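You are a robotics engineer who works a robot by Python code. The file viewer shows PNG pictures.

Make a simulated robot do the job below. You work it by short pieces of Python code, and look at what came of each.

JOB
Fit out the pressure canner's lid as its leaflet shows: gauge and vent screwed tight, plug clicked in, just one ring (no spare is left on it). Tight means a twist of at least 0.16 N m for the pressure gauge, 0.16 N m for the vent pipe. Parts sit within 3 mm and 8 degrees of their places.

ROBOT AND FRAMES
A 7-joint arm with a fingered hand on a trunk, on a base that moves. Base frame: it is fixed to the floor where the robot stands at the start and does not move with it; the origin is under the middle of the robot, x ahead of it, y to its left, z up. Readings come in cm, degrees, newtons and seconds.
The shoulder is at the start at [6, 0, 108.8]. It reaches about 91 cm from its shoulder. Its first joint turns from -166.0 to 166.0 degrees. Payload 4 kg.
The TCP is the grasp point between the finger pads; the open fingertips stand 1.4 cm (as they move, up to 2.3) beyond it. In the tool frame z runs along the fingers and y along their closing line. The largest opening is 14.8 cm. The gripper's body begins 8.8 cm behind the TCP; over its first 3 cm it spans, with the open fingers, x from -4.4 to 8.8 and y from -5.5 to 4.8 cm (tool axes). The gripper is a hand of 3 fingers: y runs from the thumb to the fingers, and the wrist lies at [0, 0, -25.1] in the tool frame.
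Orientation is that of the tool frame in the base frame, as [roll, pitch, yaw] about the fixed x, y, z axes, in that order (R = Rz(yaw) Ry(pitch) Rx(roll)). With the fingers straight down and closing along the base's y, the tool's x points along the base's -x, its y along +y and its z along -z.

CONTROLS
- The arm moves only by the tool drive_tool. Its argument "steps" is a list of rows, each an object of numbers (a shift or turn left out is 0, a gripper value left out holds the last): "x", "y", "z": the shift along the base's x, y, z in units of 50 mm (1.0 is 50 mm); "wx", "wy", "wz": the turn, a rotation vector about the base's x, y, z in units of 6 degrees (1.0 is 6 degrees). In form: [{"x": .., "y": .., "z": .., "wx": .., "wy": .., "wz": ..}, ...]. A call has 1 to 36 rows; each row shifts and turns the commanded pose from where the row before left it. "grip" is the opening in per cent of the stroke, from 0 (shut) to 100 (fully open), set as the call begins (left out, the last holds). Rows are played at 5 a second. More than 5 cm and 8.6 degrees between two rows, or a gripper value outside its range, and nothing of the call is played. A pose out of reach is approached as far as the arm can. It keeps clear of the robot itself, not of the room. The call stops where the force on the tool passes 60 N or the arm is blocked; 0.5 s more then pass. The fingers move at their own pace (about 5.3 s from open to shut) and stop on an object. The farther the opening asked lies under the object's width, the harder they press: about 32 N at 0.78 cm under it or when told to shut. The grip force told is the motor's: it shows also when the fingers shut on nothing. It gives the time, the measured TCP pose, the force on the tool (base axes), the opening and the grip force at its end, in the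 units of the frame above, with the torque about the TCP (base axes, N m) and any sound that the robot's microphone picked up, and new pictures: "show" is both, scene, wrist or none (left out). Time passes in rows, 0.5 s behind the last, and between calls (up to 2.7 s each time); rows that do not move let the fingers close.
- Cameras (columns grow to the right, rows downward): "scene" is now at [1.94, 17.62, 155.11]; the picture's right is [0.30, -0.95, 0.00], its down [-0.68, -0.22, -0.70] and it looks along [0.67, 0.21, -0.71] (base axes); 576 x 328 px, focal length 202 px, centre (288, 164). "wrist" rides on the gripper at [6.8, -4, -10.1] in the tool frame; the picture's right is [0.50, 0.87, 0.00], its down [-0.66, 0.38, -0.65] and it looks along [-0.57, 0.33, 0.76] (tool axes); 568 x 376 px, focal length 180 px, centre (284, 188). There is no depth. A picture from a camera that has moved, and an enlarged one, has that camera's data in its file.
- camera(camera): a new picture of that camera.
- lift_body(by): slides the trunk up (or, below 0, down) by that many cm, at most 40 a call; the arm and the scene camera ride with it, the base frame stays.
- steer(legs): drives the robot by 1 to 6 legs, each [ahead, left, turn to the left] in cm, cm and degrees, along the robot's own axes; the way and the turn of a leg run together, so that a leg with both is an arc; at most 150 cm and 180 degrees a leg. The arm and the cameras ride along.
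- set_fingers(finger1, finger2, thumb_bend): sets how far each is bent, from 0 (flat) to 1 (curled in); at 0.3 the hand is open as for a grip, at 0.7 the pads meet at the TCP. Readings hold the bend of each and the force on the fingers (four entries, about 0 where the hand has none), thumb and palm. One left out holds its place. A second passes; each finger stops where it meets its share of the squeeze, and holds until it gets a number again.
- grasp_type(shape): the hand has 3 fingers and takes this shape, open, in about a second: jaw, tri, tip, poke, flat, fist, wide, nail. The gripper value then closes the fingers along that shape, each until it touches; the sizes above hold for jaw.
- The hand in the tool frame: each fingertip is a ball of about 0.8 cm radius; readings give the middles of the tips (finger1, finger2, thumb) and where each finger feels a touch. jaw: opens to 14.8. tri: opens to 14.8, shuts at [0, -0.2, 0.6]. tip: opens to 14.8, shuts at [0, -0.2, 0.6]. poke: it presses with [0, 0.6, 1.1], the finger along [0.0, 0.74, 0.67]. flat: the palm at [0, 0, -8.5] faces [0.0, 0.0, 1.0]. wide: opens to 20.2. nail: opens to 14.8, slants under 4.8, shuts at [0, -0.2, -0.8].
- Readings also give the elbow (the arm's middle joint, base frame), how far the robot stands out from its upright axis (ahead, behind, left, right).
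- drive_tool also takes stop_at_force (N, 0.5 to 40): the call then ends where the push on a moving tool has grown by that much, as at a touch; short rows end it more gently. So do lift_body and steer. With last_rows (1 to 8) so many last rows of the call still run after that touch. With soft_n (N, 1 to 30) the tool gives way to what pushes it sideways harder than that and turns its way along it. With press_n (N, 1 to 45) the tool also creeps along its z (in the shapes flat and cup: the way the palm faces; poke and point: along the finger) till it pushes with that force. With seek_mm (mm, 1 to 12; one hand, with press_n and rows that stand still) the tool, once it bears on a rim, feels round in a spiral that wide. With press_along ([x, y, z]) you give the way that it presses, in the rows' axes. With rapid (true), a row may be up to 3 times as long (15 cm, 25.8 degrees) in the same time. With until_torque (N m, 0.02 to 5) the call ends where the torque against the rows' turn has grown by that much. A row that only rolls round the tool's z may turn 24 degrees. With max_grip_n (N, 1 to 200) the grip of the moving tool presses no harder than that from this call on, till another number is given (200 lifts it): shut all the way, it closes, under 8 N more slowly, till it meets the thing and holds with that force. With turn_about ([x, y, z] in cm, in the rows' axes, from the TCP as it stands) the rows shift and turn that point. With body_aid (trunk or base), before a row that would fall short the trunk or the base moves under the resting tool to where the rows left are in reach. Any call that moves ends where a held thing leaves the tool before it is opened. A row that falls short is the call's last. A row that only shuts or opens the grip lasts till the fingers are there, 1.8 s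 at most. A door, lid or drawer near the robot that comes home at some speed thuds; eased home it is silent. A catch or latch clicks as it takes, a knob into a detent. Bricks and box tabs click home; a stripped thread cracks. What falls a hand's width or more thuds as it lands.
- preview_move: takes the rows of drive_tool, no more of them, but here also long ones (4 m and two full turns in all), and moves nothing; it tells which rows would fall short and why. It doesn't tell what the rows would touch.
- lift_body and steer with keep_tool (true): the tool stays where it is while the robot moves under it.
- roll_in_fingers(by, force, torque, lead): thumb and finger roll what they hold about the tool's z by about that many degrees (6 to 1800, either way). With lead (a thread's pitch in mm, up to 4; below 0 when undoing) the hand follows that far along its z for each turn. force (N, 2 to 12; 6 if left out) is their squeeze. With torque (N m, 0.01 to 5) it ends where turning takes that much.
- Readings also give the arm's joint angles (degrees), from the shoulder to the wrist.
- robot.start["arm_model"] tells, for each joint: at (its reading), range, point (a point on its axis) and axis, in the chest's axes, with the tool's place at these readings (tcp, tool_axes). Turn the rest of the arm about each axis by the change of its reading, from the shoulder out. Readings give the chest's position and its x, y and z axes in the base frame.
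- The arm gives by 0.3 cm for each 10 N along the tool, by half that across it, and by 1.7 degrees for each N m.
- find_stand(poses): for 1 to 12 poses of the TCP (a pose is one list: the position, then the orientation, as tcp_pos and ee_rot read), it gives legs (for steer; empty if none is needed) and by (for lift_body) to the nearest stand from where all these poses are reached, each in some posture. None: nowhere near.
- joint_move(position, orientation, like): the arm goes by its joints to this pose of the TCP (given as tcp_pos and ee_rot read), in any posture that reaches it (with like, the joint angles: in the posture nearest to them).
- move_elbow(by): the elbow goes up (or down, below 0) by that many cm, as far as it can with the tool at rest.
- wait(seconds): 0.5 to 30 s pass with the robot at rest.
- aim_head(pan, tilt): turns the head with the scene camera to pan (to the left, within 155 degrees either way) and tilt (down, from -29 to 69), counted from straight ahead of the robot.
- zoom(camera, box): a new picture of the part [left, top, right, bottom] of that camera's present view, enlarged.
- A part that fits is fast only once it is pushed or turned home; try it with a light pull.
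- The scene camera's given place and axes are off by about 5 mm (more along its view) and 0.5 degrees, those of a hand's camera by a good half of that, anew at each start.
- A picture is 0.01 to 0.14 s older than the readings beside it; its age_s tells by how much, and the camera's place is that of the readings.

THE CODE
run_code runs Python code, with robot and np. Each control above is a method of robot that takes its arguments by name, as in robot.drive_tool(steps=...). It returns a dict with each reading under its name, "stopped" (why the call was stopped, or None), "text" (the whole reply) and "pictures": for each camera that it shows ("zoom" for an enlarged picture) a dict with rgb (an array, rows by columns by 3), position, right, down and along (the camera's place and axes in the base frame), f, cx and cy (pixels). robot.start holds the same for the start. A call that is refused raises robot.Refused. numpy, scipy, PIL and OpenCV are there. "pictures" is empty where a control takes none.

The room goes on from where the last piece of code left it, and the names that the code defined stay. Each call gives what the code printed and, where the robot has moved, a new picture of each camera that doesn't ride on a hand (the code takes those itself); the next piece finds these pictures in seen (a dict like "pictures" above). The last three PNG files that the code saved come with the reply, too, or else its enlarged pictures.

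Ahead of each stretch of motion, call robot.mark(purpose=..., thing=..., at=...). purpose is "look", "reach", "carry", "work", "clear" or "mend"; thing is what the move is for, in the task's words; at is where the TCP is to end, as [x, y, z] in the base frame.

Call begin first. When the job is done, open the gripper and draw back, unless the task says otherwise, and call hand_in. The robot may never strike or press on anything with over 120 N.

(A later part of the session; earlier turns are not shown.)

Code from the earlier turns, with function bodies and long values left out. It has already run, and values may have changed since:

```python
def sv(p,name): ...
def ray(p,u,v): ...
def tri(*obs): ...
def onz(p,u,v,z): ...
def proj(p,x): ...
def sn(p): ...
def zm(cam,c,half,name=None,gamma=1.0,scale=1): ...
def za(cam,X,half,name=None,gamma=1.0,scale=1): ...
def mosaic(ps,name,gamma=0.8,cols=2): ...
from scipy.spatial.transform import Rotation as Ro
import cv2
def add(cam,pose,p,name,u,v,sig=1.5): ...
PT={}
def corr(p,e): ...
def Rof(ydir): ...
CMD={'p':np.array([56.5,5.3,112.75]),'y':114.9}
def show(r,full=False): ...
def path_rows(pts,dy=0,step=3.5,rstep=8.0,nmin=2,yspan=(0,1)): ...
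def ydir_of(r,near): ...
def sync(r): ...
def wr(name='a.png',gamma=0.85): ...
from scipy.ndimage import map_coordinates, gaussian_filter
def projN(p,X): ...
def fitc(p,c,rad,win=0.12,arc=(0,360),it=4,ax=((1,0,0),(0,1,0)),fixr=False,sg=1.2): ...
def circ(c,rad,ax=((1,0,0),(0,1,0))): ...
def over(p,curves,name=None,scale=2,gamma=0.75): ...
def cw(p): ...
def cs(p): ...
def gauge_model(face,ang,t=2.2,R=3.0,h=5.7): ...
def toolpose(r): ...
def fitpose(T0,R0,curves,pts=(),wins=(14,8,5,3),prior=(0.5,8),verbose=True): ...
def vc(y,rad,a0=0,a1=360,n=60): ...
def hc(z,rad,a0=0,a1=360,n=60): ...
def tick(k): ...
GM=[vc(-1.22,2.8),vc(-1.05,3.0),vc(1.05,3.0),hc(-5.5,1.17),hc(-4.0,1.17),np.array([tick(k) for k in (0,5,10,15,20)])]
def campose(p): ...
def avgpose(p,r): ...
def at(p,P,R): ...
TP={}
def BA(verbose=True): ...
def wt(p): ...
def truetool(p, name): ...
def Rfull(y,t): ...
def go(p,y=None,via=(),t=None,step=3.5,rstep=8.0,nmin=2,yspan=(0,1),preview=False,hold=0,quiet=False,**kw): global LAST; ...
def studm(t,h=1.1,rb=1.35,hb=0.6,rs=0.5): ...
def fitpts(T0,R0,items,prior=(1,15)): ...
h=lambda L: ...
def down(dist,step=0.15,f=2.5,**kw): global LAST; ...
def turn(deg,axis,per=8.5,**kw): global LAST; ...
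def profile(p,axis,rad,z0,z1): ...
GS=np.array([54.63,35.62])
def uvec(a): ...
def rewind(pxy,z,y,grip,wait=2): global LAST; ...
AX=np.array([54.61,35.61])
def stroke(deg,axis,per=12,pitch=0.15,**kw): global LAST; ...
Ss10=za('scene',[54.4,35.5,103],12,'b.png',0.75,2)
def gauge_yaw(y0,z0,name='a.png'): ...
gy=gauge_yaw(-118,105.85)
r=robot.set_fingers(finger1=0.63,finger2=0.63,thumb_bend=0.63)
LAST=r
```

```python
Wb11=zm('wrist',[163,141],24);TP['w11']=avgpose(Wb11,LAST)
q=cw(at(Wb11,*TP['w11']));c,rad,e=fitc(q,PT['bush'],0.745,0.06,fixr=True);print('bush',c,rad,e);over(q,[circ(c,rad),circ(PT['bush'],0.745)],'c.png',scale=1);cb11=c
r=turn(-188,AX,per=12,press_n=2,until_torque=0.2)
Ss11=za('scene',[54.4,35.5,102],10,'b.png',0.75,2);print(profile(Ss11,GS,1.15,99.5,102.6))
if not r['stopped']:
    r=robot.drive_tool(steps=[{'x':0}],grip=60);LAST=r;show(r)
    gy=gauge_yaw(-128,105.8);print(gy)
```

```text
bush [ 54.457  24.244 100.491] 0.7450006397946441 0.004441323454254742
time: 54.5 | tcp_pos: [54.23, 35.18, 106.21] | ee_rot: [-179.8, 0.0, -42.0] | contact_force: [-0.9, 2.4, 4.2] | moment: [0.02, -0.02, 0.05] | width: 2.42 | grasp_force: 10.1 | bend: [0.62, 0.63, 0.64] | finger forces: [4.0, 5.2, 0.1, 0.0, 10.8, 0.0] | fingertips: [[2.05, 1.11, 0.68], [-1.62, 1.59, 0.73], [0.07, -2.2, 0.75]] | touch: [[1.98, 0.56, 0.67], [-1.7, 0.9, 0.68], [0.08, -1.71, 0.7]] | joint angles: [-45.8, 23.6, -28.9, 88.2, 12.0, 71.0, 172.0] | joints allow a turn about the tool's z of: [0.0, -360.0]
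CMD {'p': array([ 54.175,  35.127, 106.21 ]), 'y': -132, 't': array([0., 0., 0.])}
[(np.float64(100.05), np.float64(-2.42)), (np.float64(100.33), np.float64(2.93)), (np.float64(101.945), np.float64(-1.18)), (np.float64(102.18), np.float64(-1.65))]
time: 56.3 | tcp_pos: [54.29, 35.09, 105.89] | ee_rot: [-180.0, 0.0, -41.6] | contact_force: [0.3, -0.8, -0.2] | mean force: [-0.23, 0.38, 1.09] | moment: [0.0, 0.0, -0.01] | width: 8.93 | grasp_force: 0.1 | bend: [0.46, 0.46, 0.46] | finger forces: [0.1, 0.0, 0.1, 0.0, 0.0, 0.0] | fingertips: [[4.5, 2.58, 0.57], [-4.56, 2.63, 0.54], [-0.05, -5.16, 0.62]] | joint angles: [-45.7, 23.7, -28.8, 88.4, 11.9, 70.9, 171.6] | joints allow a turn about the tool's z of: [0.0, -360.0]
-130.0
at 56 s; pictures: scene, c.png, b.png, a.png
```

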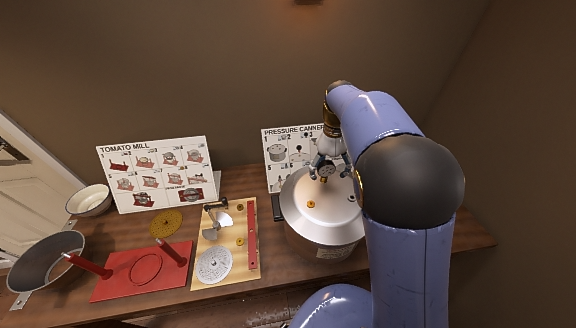

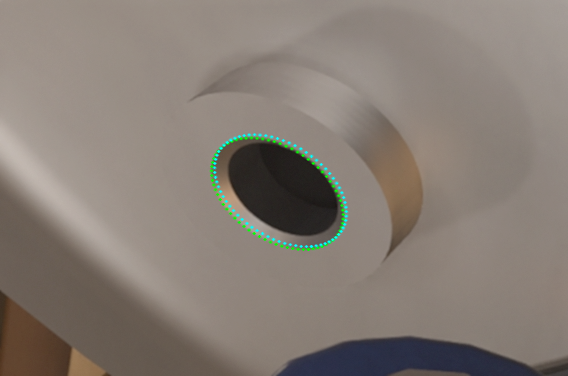

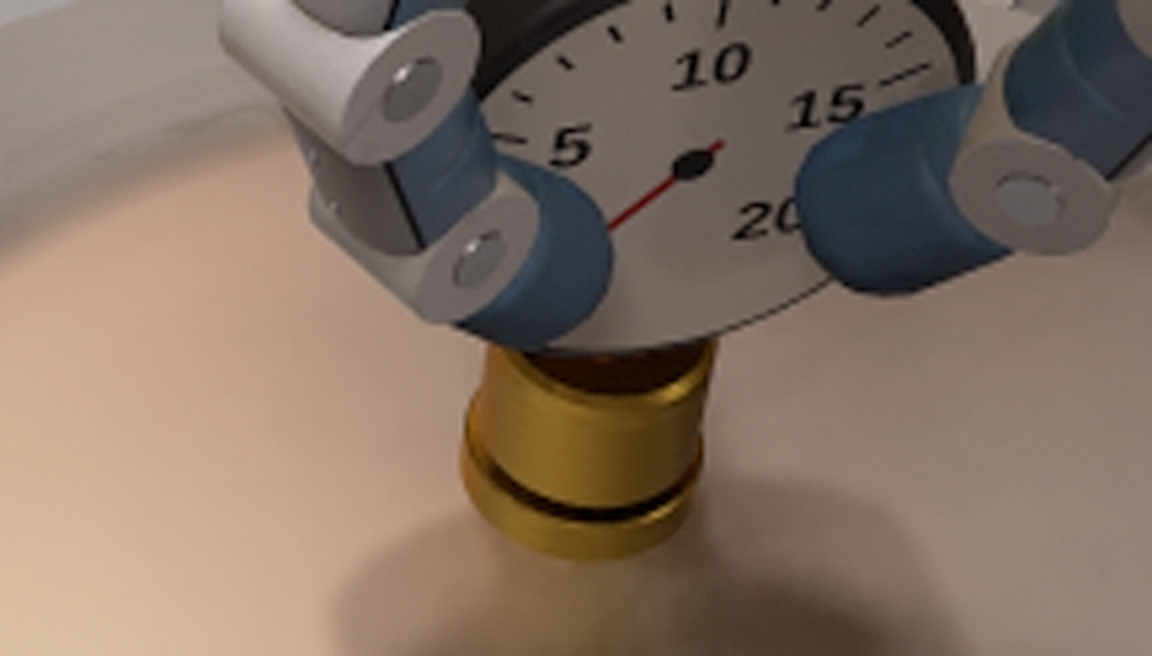

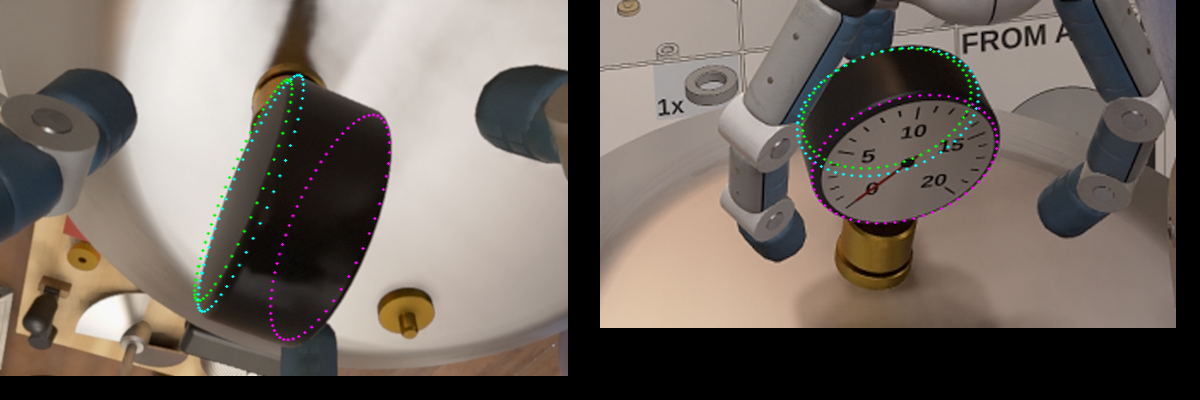

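```python
add('w','w11',at(Wb11,*TP['w11']),'bush',*proj(cw(at(Wb11,*TP['w11'])),cb11),0.7)
CMD['p'][2]=avgpose(wr(None),LAST)[0][2];print(CMD)
for d in (365,375,385,400):
    print(d,robot.preview_move(steps=[{'wz':361/6},{'wz':-min(d,358)/6}] if d<0 else [{'wz':-(d-361)/6}])['text'][:300])
print(robot.preview_move(steps=[{'wz':361/6}])['text'][:200])
```

```text
{'p': array([ 54.175,  35.127, 106.083]), 'y': -132, 't': array([0., 0., 0.])}
365 every row is in reach
fingertips at the last pose, as now bent (base frame): [[55.5, 30.1, 105.5], [49.3, 36.6, 105.5], [58.0, 38.8, 105.5]]
375 every row is in reach
fingertips at the last pose, as now bent (base frame): [[54.6, 30.0, 105.5], [49.6, 37.4, 105.5], [58.6, 38.0, 105.5]]
385 every row is in reach
fingertips at the last pose, as now bent (base frame): [[53.7, 30.0, 105.5], [50.1, 38.2, 105.5], [59.0, 37.3, 105.5]]
400 every row is in reach
fingertips at the last pose, as now bent (base frame): [[52.4, 30.3, 105.5], [51.0, 39.2, 105.5], [59.4, 36.0, 105.5]]
every row is in reach
fingertips at the last pose, as now bent (base frame): [[56.0, 30.2, 105.5], [49.2, 36.1, 105.5], [57.7, 39.1, 105.5]]
at 56 s; pictures: scene
```

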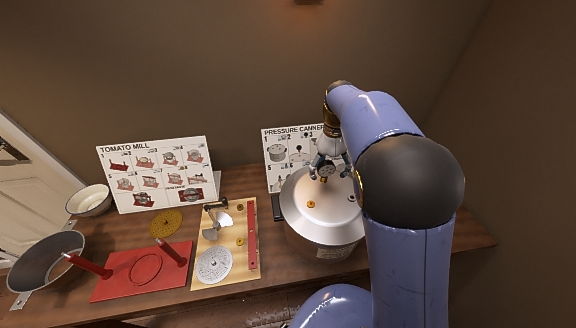

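```python
r=rewind(AX+0.62*uvec(229),106.35,229,60,wait=0)
if not r['stopped']:
    r=robot.drive_tool(steps=[{'x':0}],grip=29);LAST=r
    r=robot.set_fingers(finger1=0.64,finger2=0.64,thumb_bend=0.64);LAST=r;show(r)
    r=turn(-355,AX,per=10,press_n=2,until_torque=0.12)
    Ss12=za('scene',[54.4,35.5,102],10,'b.png',0.75,2);print(profile(Ss12,GS,1.15,99.5,102.6));wr()
```

```text
time: 60.5 | tcp_pos: [54.33, 35.1, 106.28] | ee_rot: [179.8, -0.1, -40.6] | contact_force: [0.5, 0.1, -0.6] | moment: [0.03, -0.04, -0.02] | width: 8.94 | grasp_force: 0.2 | bend: [0.46, 0.46, 0.46] | finger forces: [0.0, 0.0, 0.0, 0.1, 0.1, 0.1] | fingertips: [[4.5, 2.58, 0.57], [-4.56, 2.63, 0.54], [-0.05, -5.16, 0.62]] | joint angles: [2.4, 25.3, 36.7, 87.8, -15.7, 72.3, -167.8] | joints allow a turn about the tool's z of: [360.0, -40.0]
time: 63.2 | tcp_pos: [54.33, 35.14, 106.31] | ee_rot: [180.0, -0.1, -40.9] | contact_force: [-0.1, 1.3, 0.2] | mean force: [0.05, 0.26, 1.17] | moment: [0.06, -0.05, 0.03] | width: 2.25 | grasp_force: 21.3 | bend: [0.63, 0.63, 0.64] | finger forces: [9.3, 11.4, 0.1, 0.0, 21.6, 0.0] | fingertips: [[1.62, 1.18, 0.55], [-1.71, 1.15, 0.77], [0.04, -2.19, 0.67]] | touch: [[1.64, 0.57, 0.52], [-1.66, 0.65, 0.74], [0.02, -1.74, 0.66]] | joint angles: [2.4, 25.1, 36.6, 87.9, -15.7, 72.1, -167.6]
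time: 70.9 | tcp_pos: [54.37, 35.15, 106.09] | ee_rot: [-179.6, 0.1, -35.8] | contact_force: [-0.7, 1.3, 2.8] | moment: [0.04, 0.01, 0.08] | width: 2.28 | grasp_force: 18.9 | bend: [0.63, 0.63, 0.64] | finger forces: [8.0, 10.8, 0.1, 0.0, 19.5, 0.0] | fingertips: [[1.74, 1.21, 0.49], [-1.71, 1.15, 0.77], [-0.01, -2.21, 0.83]] | touch: [[1.72, 0.69, 0.58], [-1.74, 0.65, 0.74], [-0.02, -1.68, 0.77]] | joint angles: [-44.1, 23.2, -26.6, 88.5, 10.9, 70.5, 166.6] | joints allow a turn about the tool's z of: [10.0, -360.0]
CMD {'p': array([ 54.246,  35.108, 106.09 ]), 'y': -126, 't': array([0., 0., 0.])}
[(np.float64(100.045), np.float64(-2.31)), (np.float64(100.18), np.float64(2.54)), (np.float64(101.8), np.float64(-1.42)), (np.float64(102.03), np.float64(-1.66))]
at 71 s; pictures: scene, b.png, a.png
```

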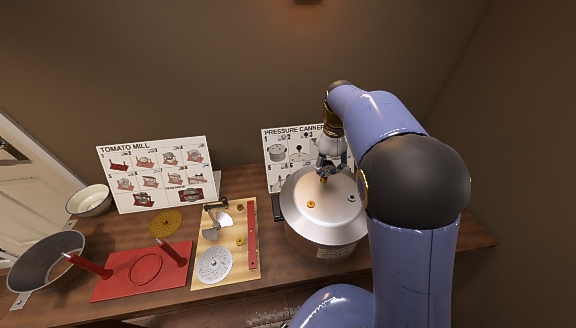

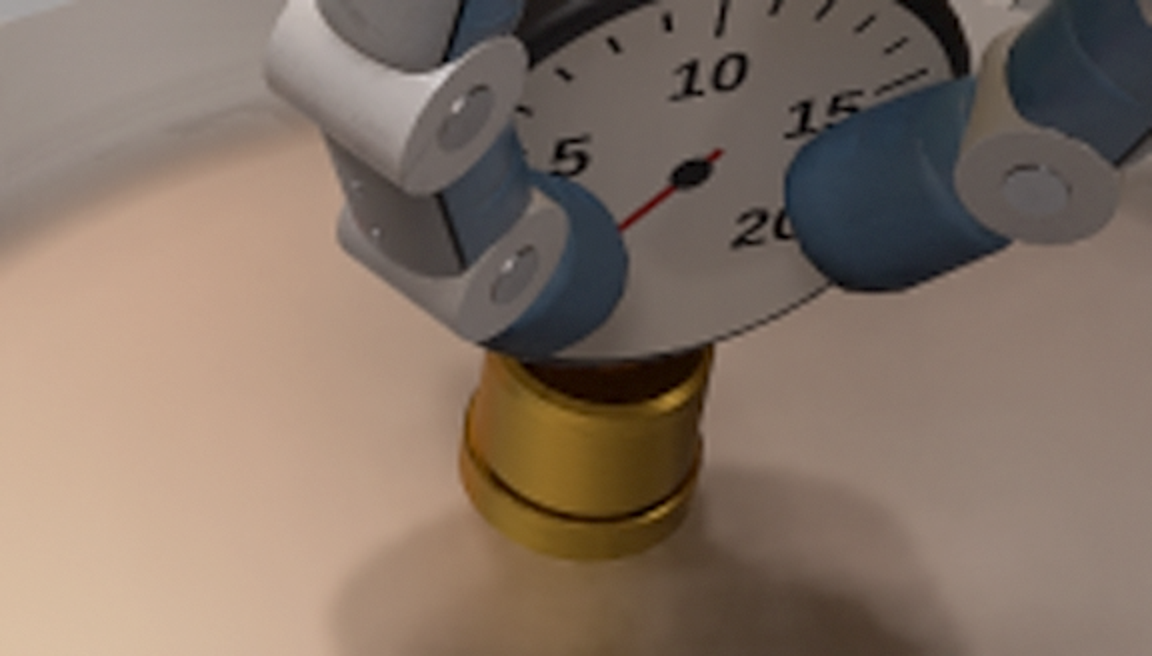

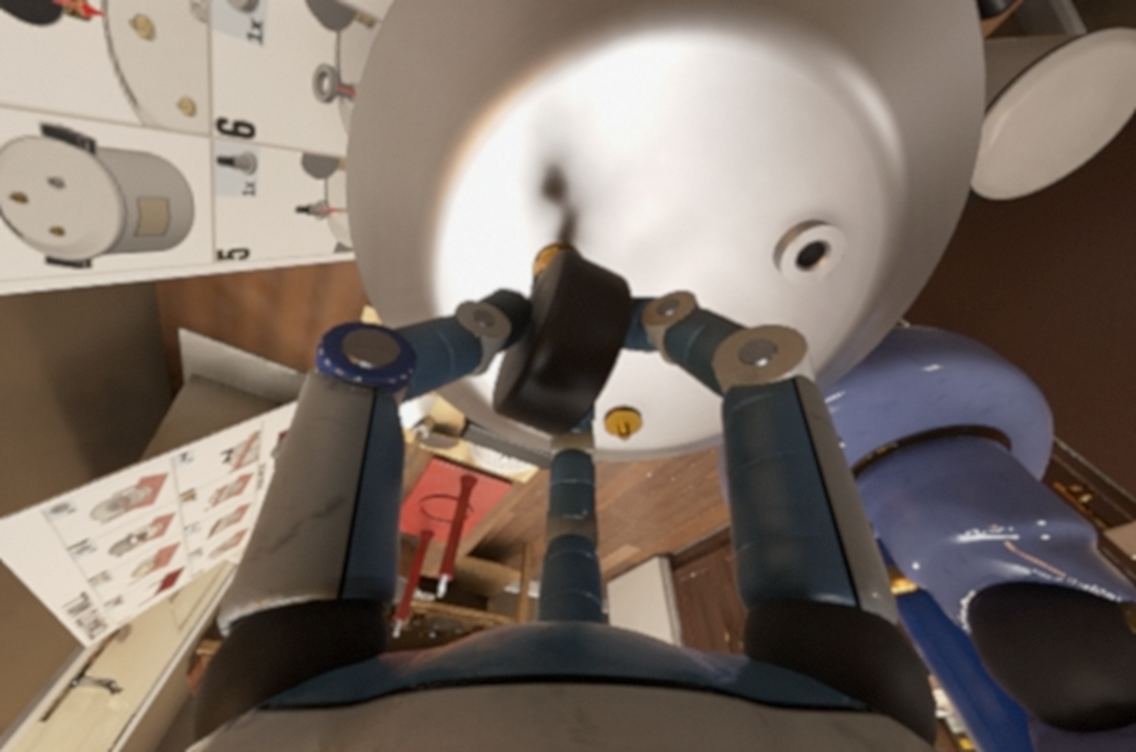

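```python
r=turn(-30,AX,per=2,until_torque=0.16)
Ss13=za('scene',[54.4,35.5,104],14,'b.png',0.75,2);print(profile(Ss13,GS,1.15,99.5,102.6));wr()
def tq(r,axis):
    o=(np.array(r['tcp_pos'][:2])-axis)/100;F=r['contact_force'];return r['moment'][2]+o[0]*F[1]-o[1]*F[0]
print(tq(r,GS))
```

```text
time: 74.3 | tcp_pos: [53.99, 35.34, 105.99] | ee_rot: [179.9, 0.0, -65.8] | contact_force: [-1.4, -4.0, -0.2] | moment: [-0.11, 0.06, 0.0] | width: 2.34 | grasp_force: 9.5 | bend: [0.64, 0.62, 0.61] | finger forces: [6.2, 5.1, 0.0, 0.1, 7.9, 0.0] | fingertips: [[1.58, 1.27, 0.59], [-1.84, 1.22, 0.54], [-0.07, -2.32, 0.64]] | touch: [[1.58, 0.58, 0.55], [-1.92, 0.6, 0.6], [0.01, -1.79, 0.57]] | joint angles: [-72.4, 45.1, -79.2, 88.3, 44.5, 83.7, 172.2] | joints allow a turn about the tool's z of: [10.0, -360.0]
CMD {'p': array([ 54.044,  35.358, 106.09 ]), 'y': -156, 't': array([0., 0., 0.])}
[(np.float64(100.045), np.float64(-1.82)), (np.float64(100.175), np.float64(2.43)), (np.float64(102.025), np.float64(-2.08))]
0.021680000000000105
at 74 s; pictures: scene, b.png, a.png
```

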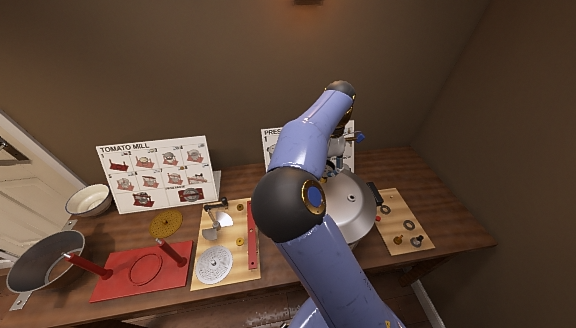

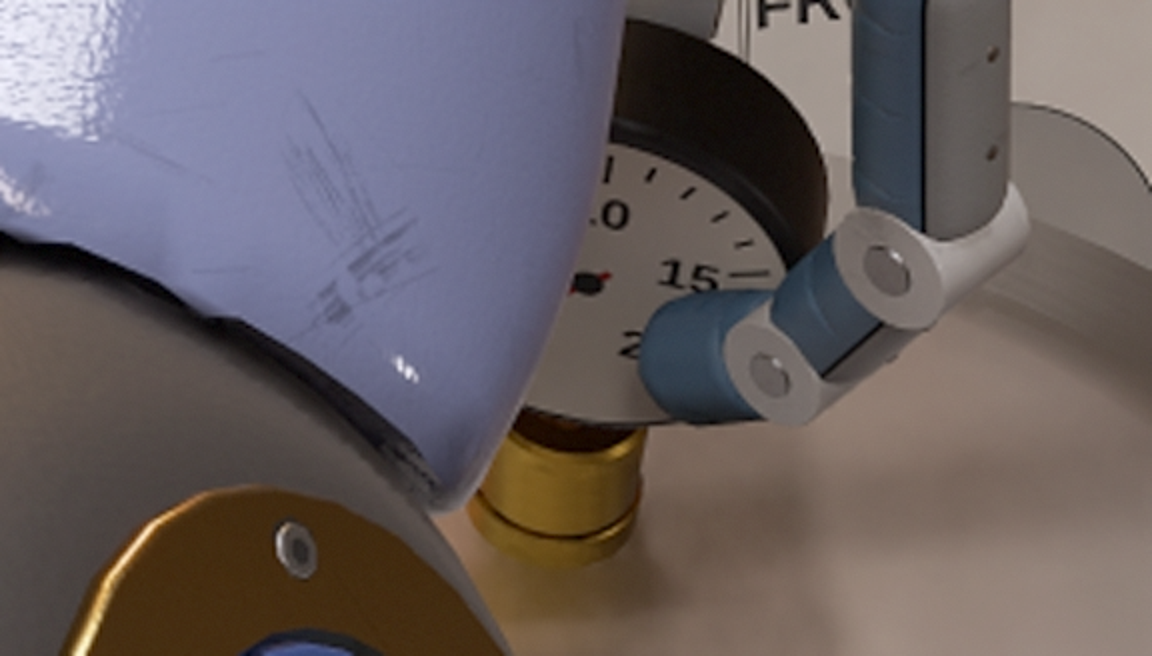

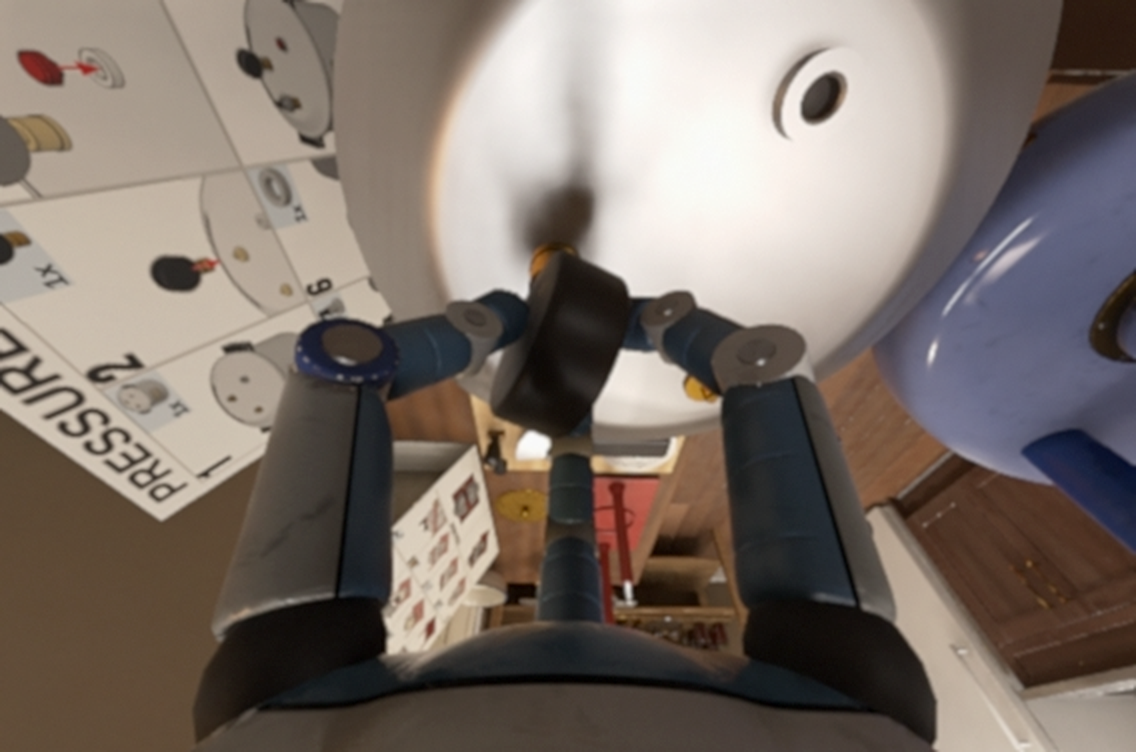

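```python
r=robot.drive_tool(steps=[{'x':0}],grip=60);LAST=r
CMD['p'][2]=avgpose(wr(None),LAST)[0][2]
r=rewind(AX+0.62*uvec(25),106.3,25,60,wait=0)
if not r['stopped']:
    gy=gauge_yaw(25,105.65,'c.png');print(gy)
    r=robot.drive_tool(steps=[{'x':0}],grip=29);LAST=r
    r=robot.set_fingers(finger1=0.64,finger2=0.64,thumb_bend=0.64);LAST=r;show(r)
    r=turn(-150,AX,per=5,press_n=2,until_torque=0.16);print(tq(r,GS))
    Ss12=za('scene',[54.4,35.5,104],14,'b.png',0.75,2);print(profile(Ss12,GS,1.15,99.5,102.6));wr()
```

```text
time: 78.4 | tcp_pos: [55.3, 35.86, 106.34] | ee_rot: [179.9, -0.3, 115.2] | contact_force: [0.0, 0.3, 0.1] | moment: [0.0, 0.0, 0.02] | width: 8.86 | grasp_force: 0.2 | bend: [0.46, 0.46, 0.46] | finger forces: [0.1, 0.0, 0.0, 0.1, 0.1, 0.0] | fingertips: [[4.47, 2.65, 0.6], [-4.5, 2.54, 0.57], [0.01, -5.11, 0.67]] | joint angles: [-52.0, 28.1, -40.2, 85.0, 18.6, 73.6, 9.8] | joints allow a turn about the tool's z of: [190.0, -200.0]
26.0
time: 80.9 | tcp_pos: [55.08, 35.75, 106.37] | ee_rot: [-179.9, -0.2, 114.8] | contact_force: [-4.7, -2.2, 0.8] | mean force: [-2.51, -1.42, 0.84] | moment: [-0.08, 0.11, -0.02] | width: 2.32 | grasp_force: 20.3 | bend: [0.63, 0.63, 0.64] | finger forces: [9.4, 8.3, 0.1, 0.0, 22.5, 0.0] | fingertips: [[1.7, 1.14, 0.7], [-1.64, 1.17, 0.71], [0.0, -2.12, 0.74]] | touch: [[1.73, 0.69, 0.66], [-1.69, 0.51, 0.69], [0.1, -1.7, 0.75]] | joint angles: [-52.1, 28.1, -40.2, 84.9, 18.7, 73.9, 10.2]
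time: 87.4 | tcp_pos: [54.31, 35.31, 106.3] | ee_rot: [-179.7, 0.2, -34.7] | contact_force: [-2.9, 3.1, 4.9] | moment: [0.07, 0.03, 0.04] | width: 2.25 | grasp_force: 17.1 | bend: [0.62, 0.63, 0.66] | finger forces: [7.9, 8.8, 0.1, 0.0, 18.3, 0.0] | fingertips: [[1.92, 1.09, 0.78], [-1.4, 1.44, 0.77], [0.0, -2.09, 0.9]] | touch: [[1.83, 0.6, 0.79], [-1.56, 0.9, 0.79], [0.06, -1.69, 0.85]] | joint angles: [-69.3, 37.9, -69.6, 88.1, 36.2, 78.9, 146.7] | joints allow a turn about the tool's z of: [40.0, -350.0]
CMD {'p': array([ 54.254,  35.102, 106.3  ]), 'y': -125, 't': array([0., 0., 0.])}
0.021090000000000133
[(np.float64(99.53), np.float64(-0.03)), (np.float64(99.615), np.float64(0.03)), (np.float64(99.82), np.float64(-0.03)), (np.float64(99.885), np.float64(0.06)), (np.float64(99.955), np.float64(-0.02)), (np.float64(100.12), np.float64(0.04)), (np.float64(100.205), np.float64(0.02)), (np.float64(100.265), np.float64(-0.02)), (np.float64(100.425), np.float64(-0.02)), (np.float64(100.485), np.float64(0.03)), (np.float64(100.675), np.float64(-0.03)), (np.float64(100.785), np.float64(0.03)), (np.float64(100.865), np.float64(0.04)), (np.float64(101.02), np.float64(0.02)), (np.float64(101.455), np.float64(0.04)), (np.float64(101.69), np.float64(0.02)), (np.float64(101.775), np.float64(0.03)), (np.float64(101.845), np.float64(-0.02)), (np.float64(102.07), np.float64(0.02)), (np.float64(102.235), np.float64(-0.03)), (np.float64(102.34), np.float64(0.03)), (np.float64(102.445), np.float64(-0.03)), (np.float64(102.515), np.float64(0.05))]
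at 87 s; pictures: scene, c.png, b.png, a.png
```

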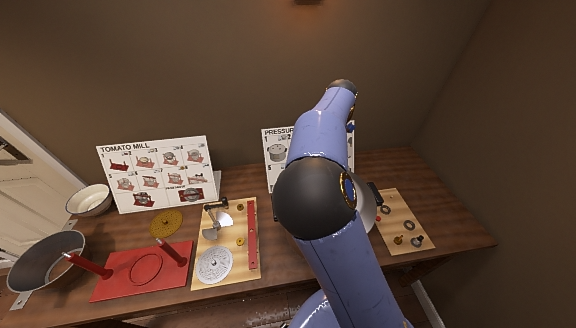

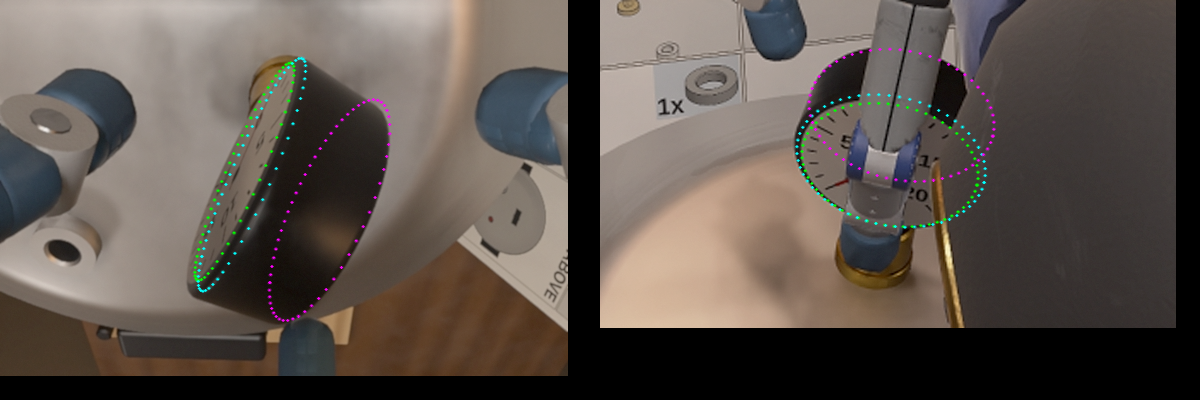

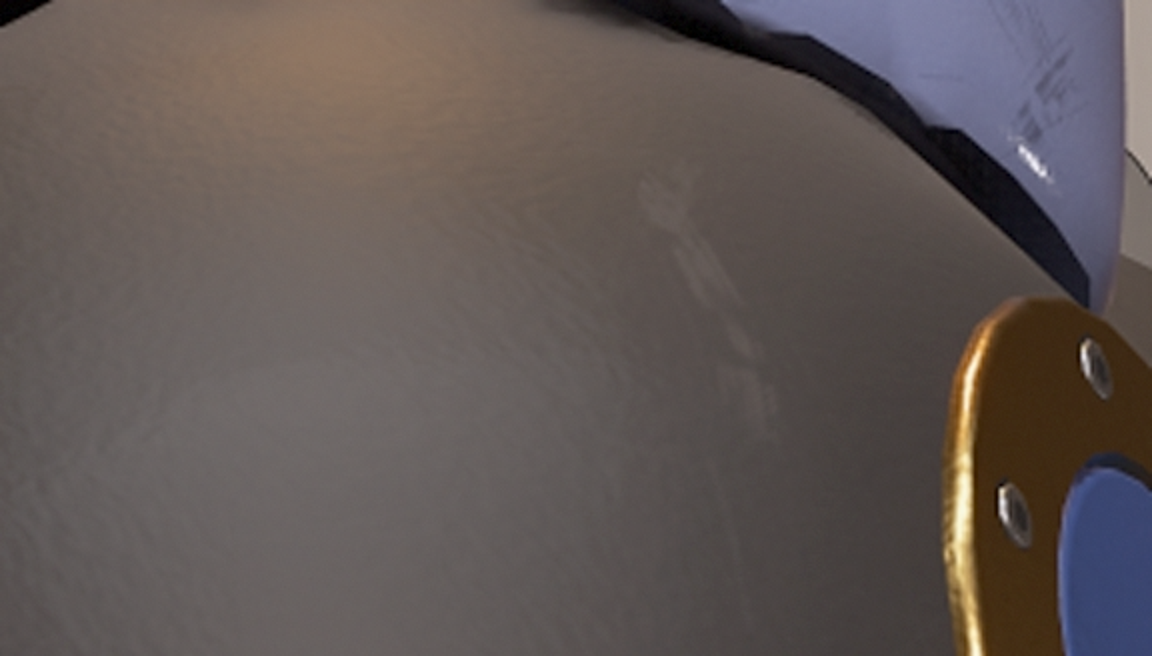

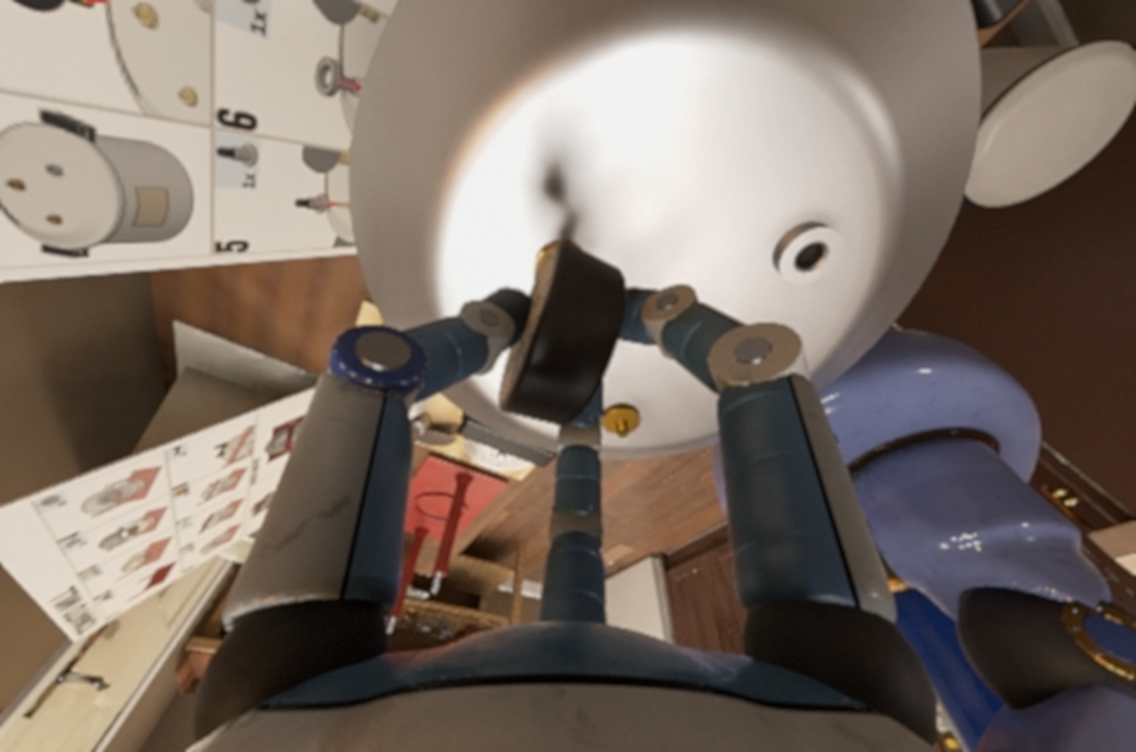

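```python
r=robot.drive_tool(steps=[{'x':0}],grip=60);LAST=r
CMD['p'][2]=avgpose(wr(None),LAST)[0][2]
gy=gauge_yaw(-118,105.6,'c.png');print(gy)
r=rewind(AX+0.62*uvec(gy+179),106.25,gy+179,60,wait=0)
Ss14=za('scene',[54.4,35.5,102],10,'b.png',0.75,2);print([(float(a),float(b)) for a,b in profile(Ss14,GS,1.15,99.5,102.6)][:8]);wr();
```

```text
-120.0
time: 92.0 | tcp_pos: [54.93, 36.11, 106.16] | ee_rot: [179.9, 0.1, 149.0] | contact_force: [-0.1, 0.5, -0.4] | moment: [0.02, 0.03, 0.0] | width: 8.95 | grasp_force: 0.0 | bend: [0.46, 0.46, 0.46] | finger forces: [0.0, 0.0, 0.0, 0.0, 0.0, 0.1] | fingertips: [[4.66, 2.63, 0.56], [-4.52, 2.62, 0.59], [0.01, -5.26, 0.6]] | joint angles: [-44.8, 25.8, -28.3, 85.0, 12.4, 72.2, -18.8] | joints allow a turn about the tool's z of: [220.0, -170.0]
[(100.04, -1.06), (100.15, 0.91), (101.96, -2.31)]
at 92 s; pictures: scene, c.png, b.png, a.png
```

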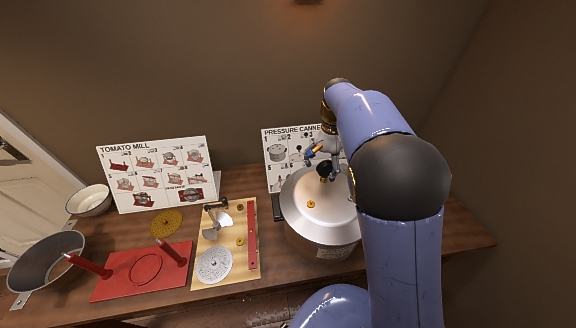

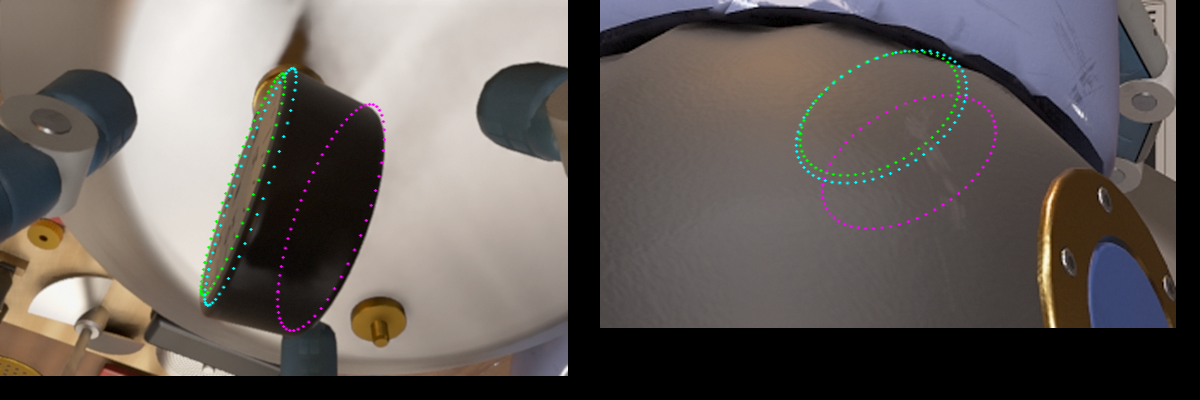

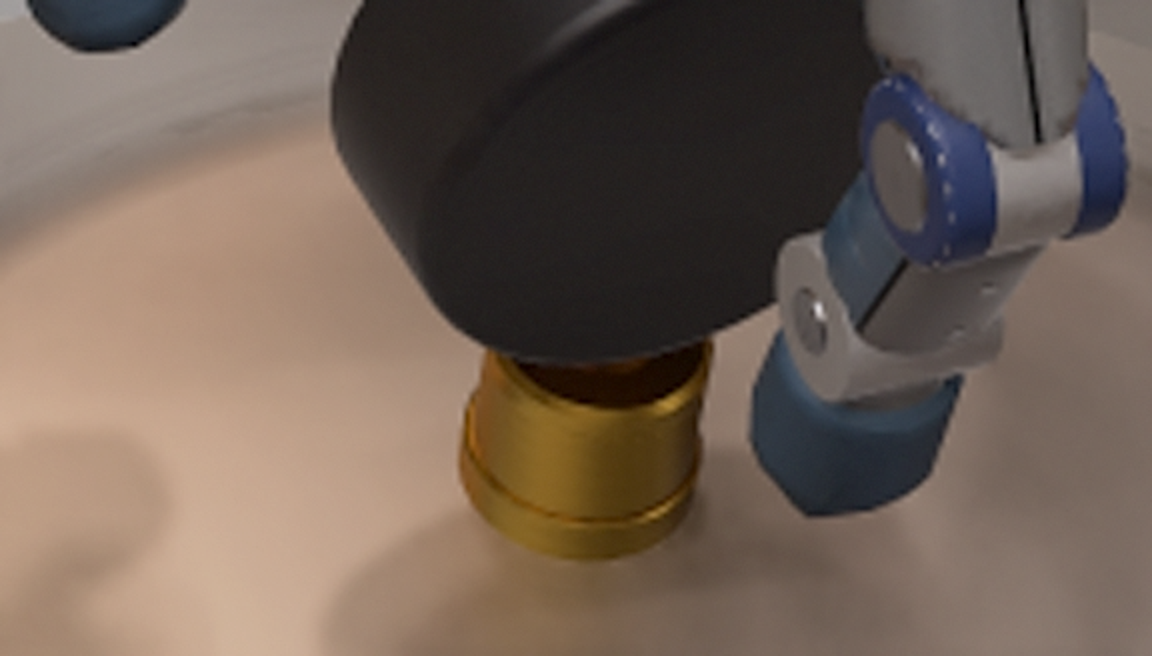

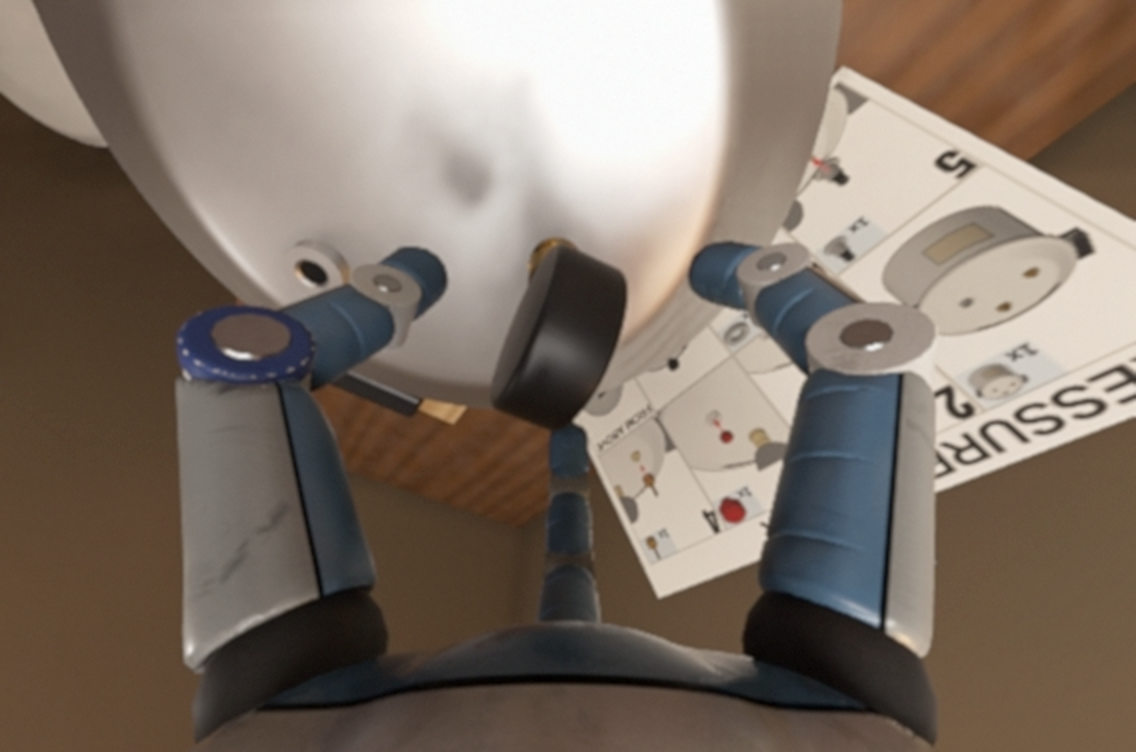

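```python
r=robot.drive_tool(steps=[{'x':0}],grip=29);LAST=r
r=robot.set_fingers(finger1=0.64,finger2=0.64,thumb_bend=0.64);LAST=r;show(r)
r=turn(-180,AX,per=5,press_n=2,until_torque=0.16);print(tq(r,GS))
Ss15=za('scene',[54.4,35.5,104],14,'b.png',0.75,2);print([(float(a),float(b)) for a,b in profile(Ss15,GS,1.15,99.5,102.6)][:8]);wr();
```

```text
time: 94.7 | tcp_pos: [54.9, 36.12, 106.21] | ee_rot: [-179.8, 0.2, 149.1] | contact_force: [-2.7, -3.4, 0.6] | mean force: [-0.84, -1.72, 0.78] | moment: [-0.07, 0.03, 0.05] | width: 2.22 | grasp_force: 21.1 | bend: [0.64, 0.63, 0.64] | finger forces: [8.7, 10.6, 0.1, 0.0, 23.0, 0.0] | fingertips: [[1.56, 1.25, 0.54], [-1.56, 1.18, 0.66], [0.05, -2.19, 0.66]] | touch: [[1.6, 0.68, 0.61], [-1.68, 0.72, 0.7], [0.04, -1.67, 0.68]] | joint angles: [-44.8, 25.8, -28.3, 85.1, 12.3, 72.3, -18.9]
time: 96.6 | tcp_pos: [55.09, 35.83, 106.12] | ee_rot: [-179.7, 0.0, 123.3] | contact_force: [-0.6, -0.4, 3.2] | moment: [-0.01, 0.02, 0.11] | width: 2.32 | grasp_force: 10.2 | bend: [0.63, 0.63, 0.63] | finger forces: [3.2, 6.7, 0.0, 0.1, 10.5, 0.1] | fingertips: [[1.7, 1.04, 0.61], [-1.58, 1.37, 0.65], [-0.02, -2.38, 0.71]] | touch: [[1.69, 0.57, 0.64], [-1.68, 0.82, 0.58], [0.12, -1.78, 0.72]] | joint angles: [-47.0, 26.7, -32.4, 85.0, 14.6, 72.9, 4.7] | joints allow a turn about the tool's z of: [200.0, -190.0] | stopped in row 6: the torque grew by the amount asked; the commanded pose is now the measured one
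CMD {'p': array([ 55.128,  35.95 , 106.12 ]), 'y': 33.3, 't': array([0., 0., 0.])}
0.10942
[(100.035, -0.89), (100.155, 0.81), (101.95, -2.5)]
at 97 s; pictures: scene, b.png, a.png
```

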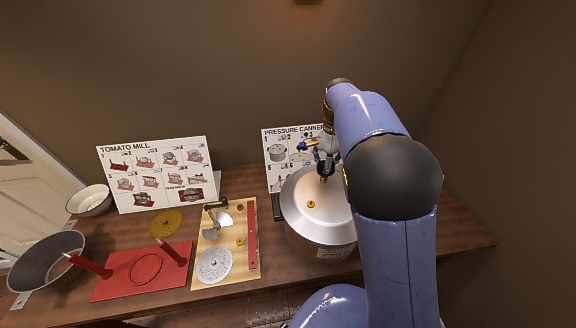

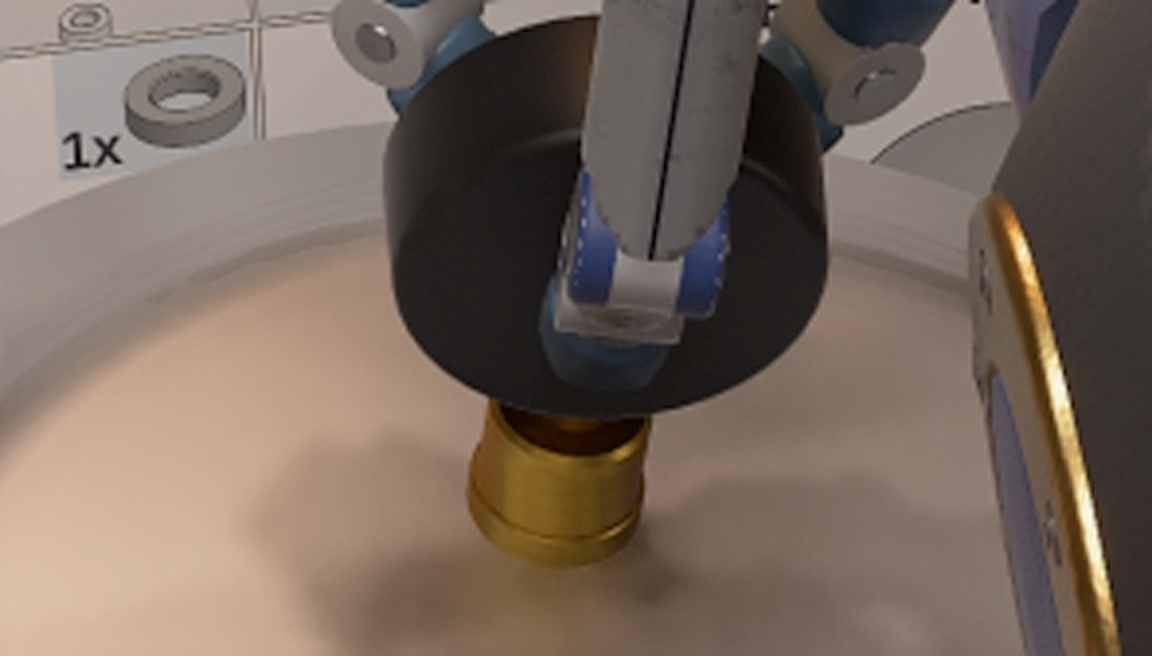

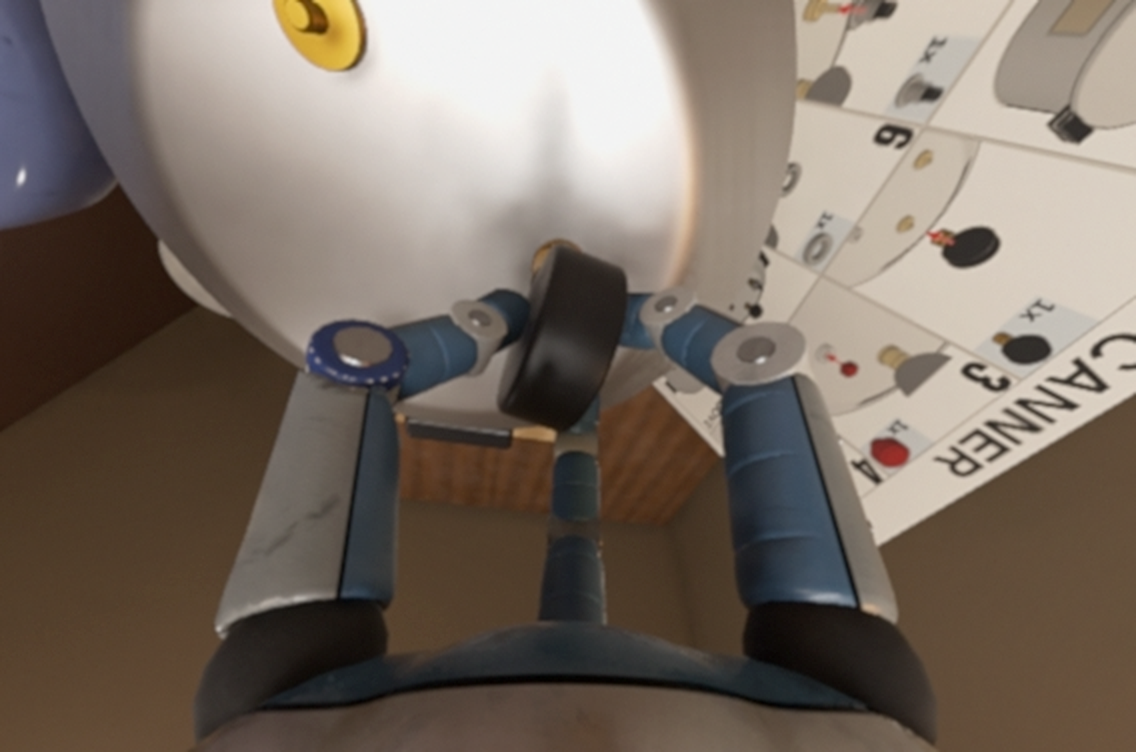

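```python
Wv15=zm('wrist',[160,28],28);TP['w15']=avgpose(Wv15,LAST);sv(Wv15,'c.png')
r=robot.set_fingers(finger1=0.64,finger2=0.64,thumb_bend=0.65);LAST=r;show(r);t0=tq(r,GS);print(t0)
r=turn(-18,AX,per=1.5,until_torque=float(np.clip(0.26-t0,0.06,0.2)));print(tq(r,GS))
Ss15=za('scene',[54.4,35.5,104],14,'b.png',0.75,2);wr();
```

```text
time: 97.6 | tcp_pos: [55.19, 35.83, 106.06] | ee_rot: [-179.5, 0.1, 123.3] | contact_force: [-3.3, -1.8, 1.7] | mean force: [-1.53, -0.98, 2.57] | moment: [0.0, 0.07, 0.14] | width: 2.12 | grasp_force: 23.1 | bend: [0.63, 0.63, 0.64] | finger forces: [8.3, 13.0, 0.0, 0.0, 25.3, 0.1] | fingertips: [[1.7, 1.04, 0.61], [-1.58, 1.37, 0.65], [-0.01, -2.12, 0.7]] | touch: [[1.53, 0.62, 0.57], [-1.58, 0.92, 0.53], [-0.06, -1.76, 0.71]] | joint angles: [-47.0, 26.7, -32.4, 85.0, 14.6, 73.0, 4.7]
0.1368500000000001
time: 99.3 | tcp_pos: [55.09, 35.67, 106.19] | ee_rot: [-179.5, 0.2, 118.4] | contact_force: [-1.0, -1.8, 1.6] | moment: [0.03, 0.03, 0.25] | width: 2.14 | grasp_force: 22.1 | bend: [0.63, 0.63, 0.64] | finger forces: [7.4, 13.9, 0.0, 0.1, 23.3, 0.0] | fingertips: [[1.7, 1.04, 0.61], [-1.47, 1.52, 0.49], [-0.01, -2.12, 0.7]] | touch: [[1.74, 0.57, 0.63], [-1.61, 0.98, 0.57], [0.11, -1.66, 0.7]] | joint angles: [-47.6, 26.7, -33.2, 85.2, 14.9, 73.0, 9.3] | joints allow a turn about the tool's z of: [190.0, -200.0] | stopped in row 4: the torque grew by the amount asked; the commanded pose is now the measured one
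CMD {'p': array([ 55.155,  35.905, 106.12 ]), 'y': 28.400000000000006, 't': array([0., 0., 0.])}
0.24222000000000005
at 99 s; pictures: scene, c.png, b.png, a.png
```

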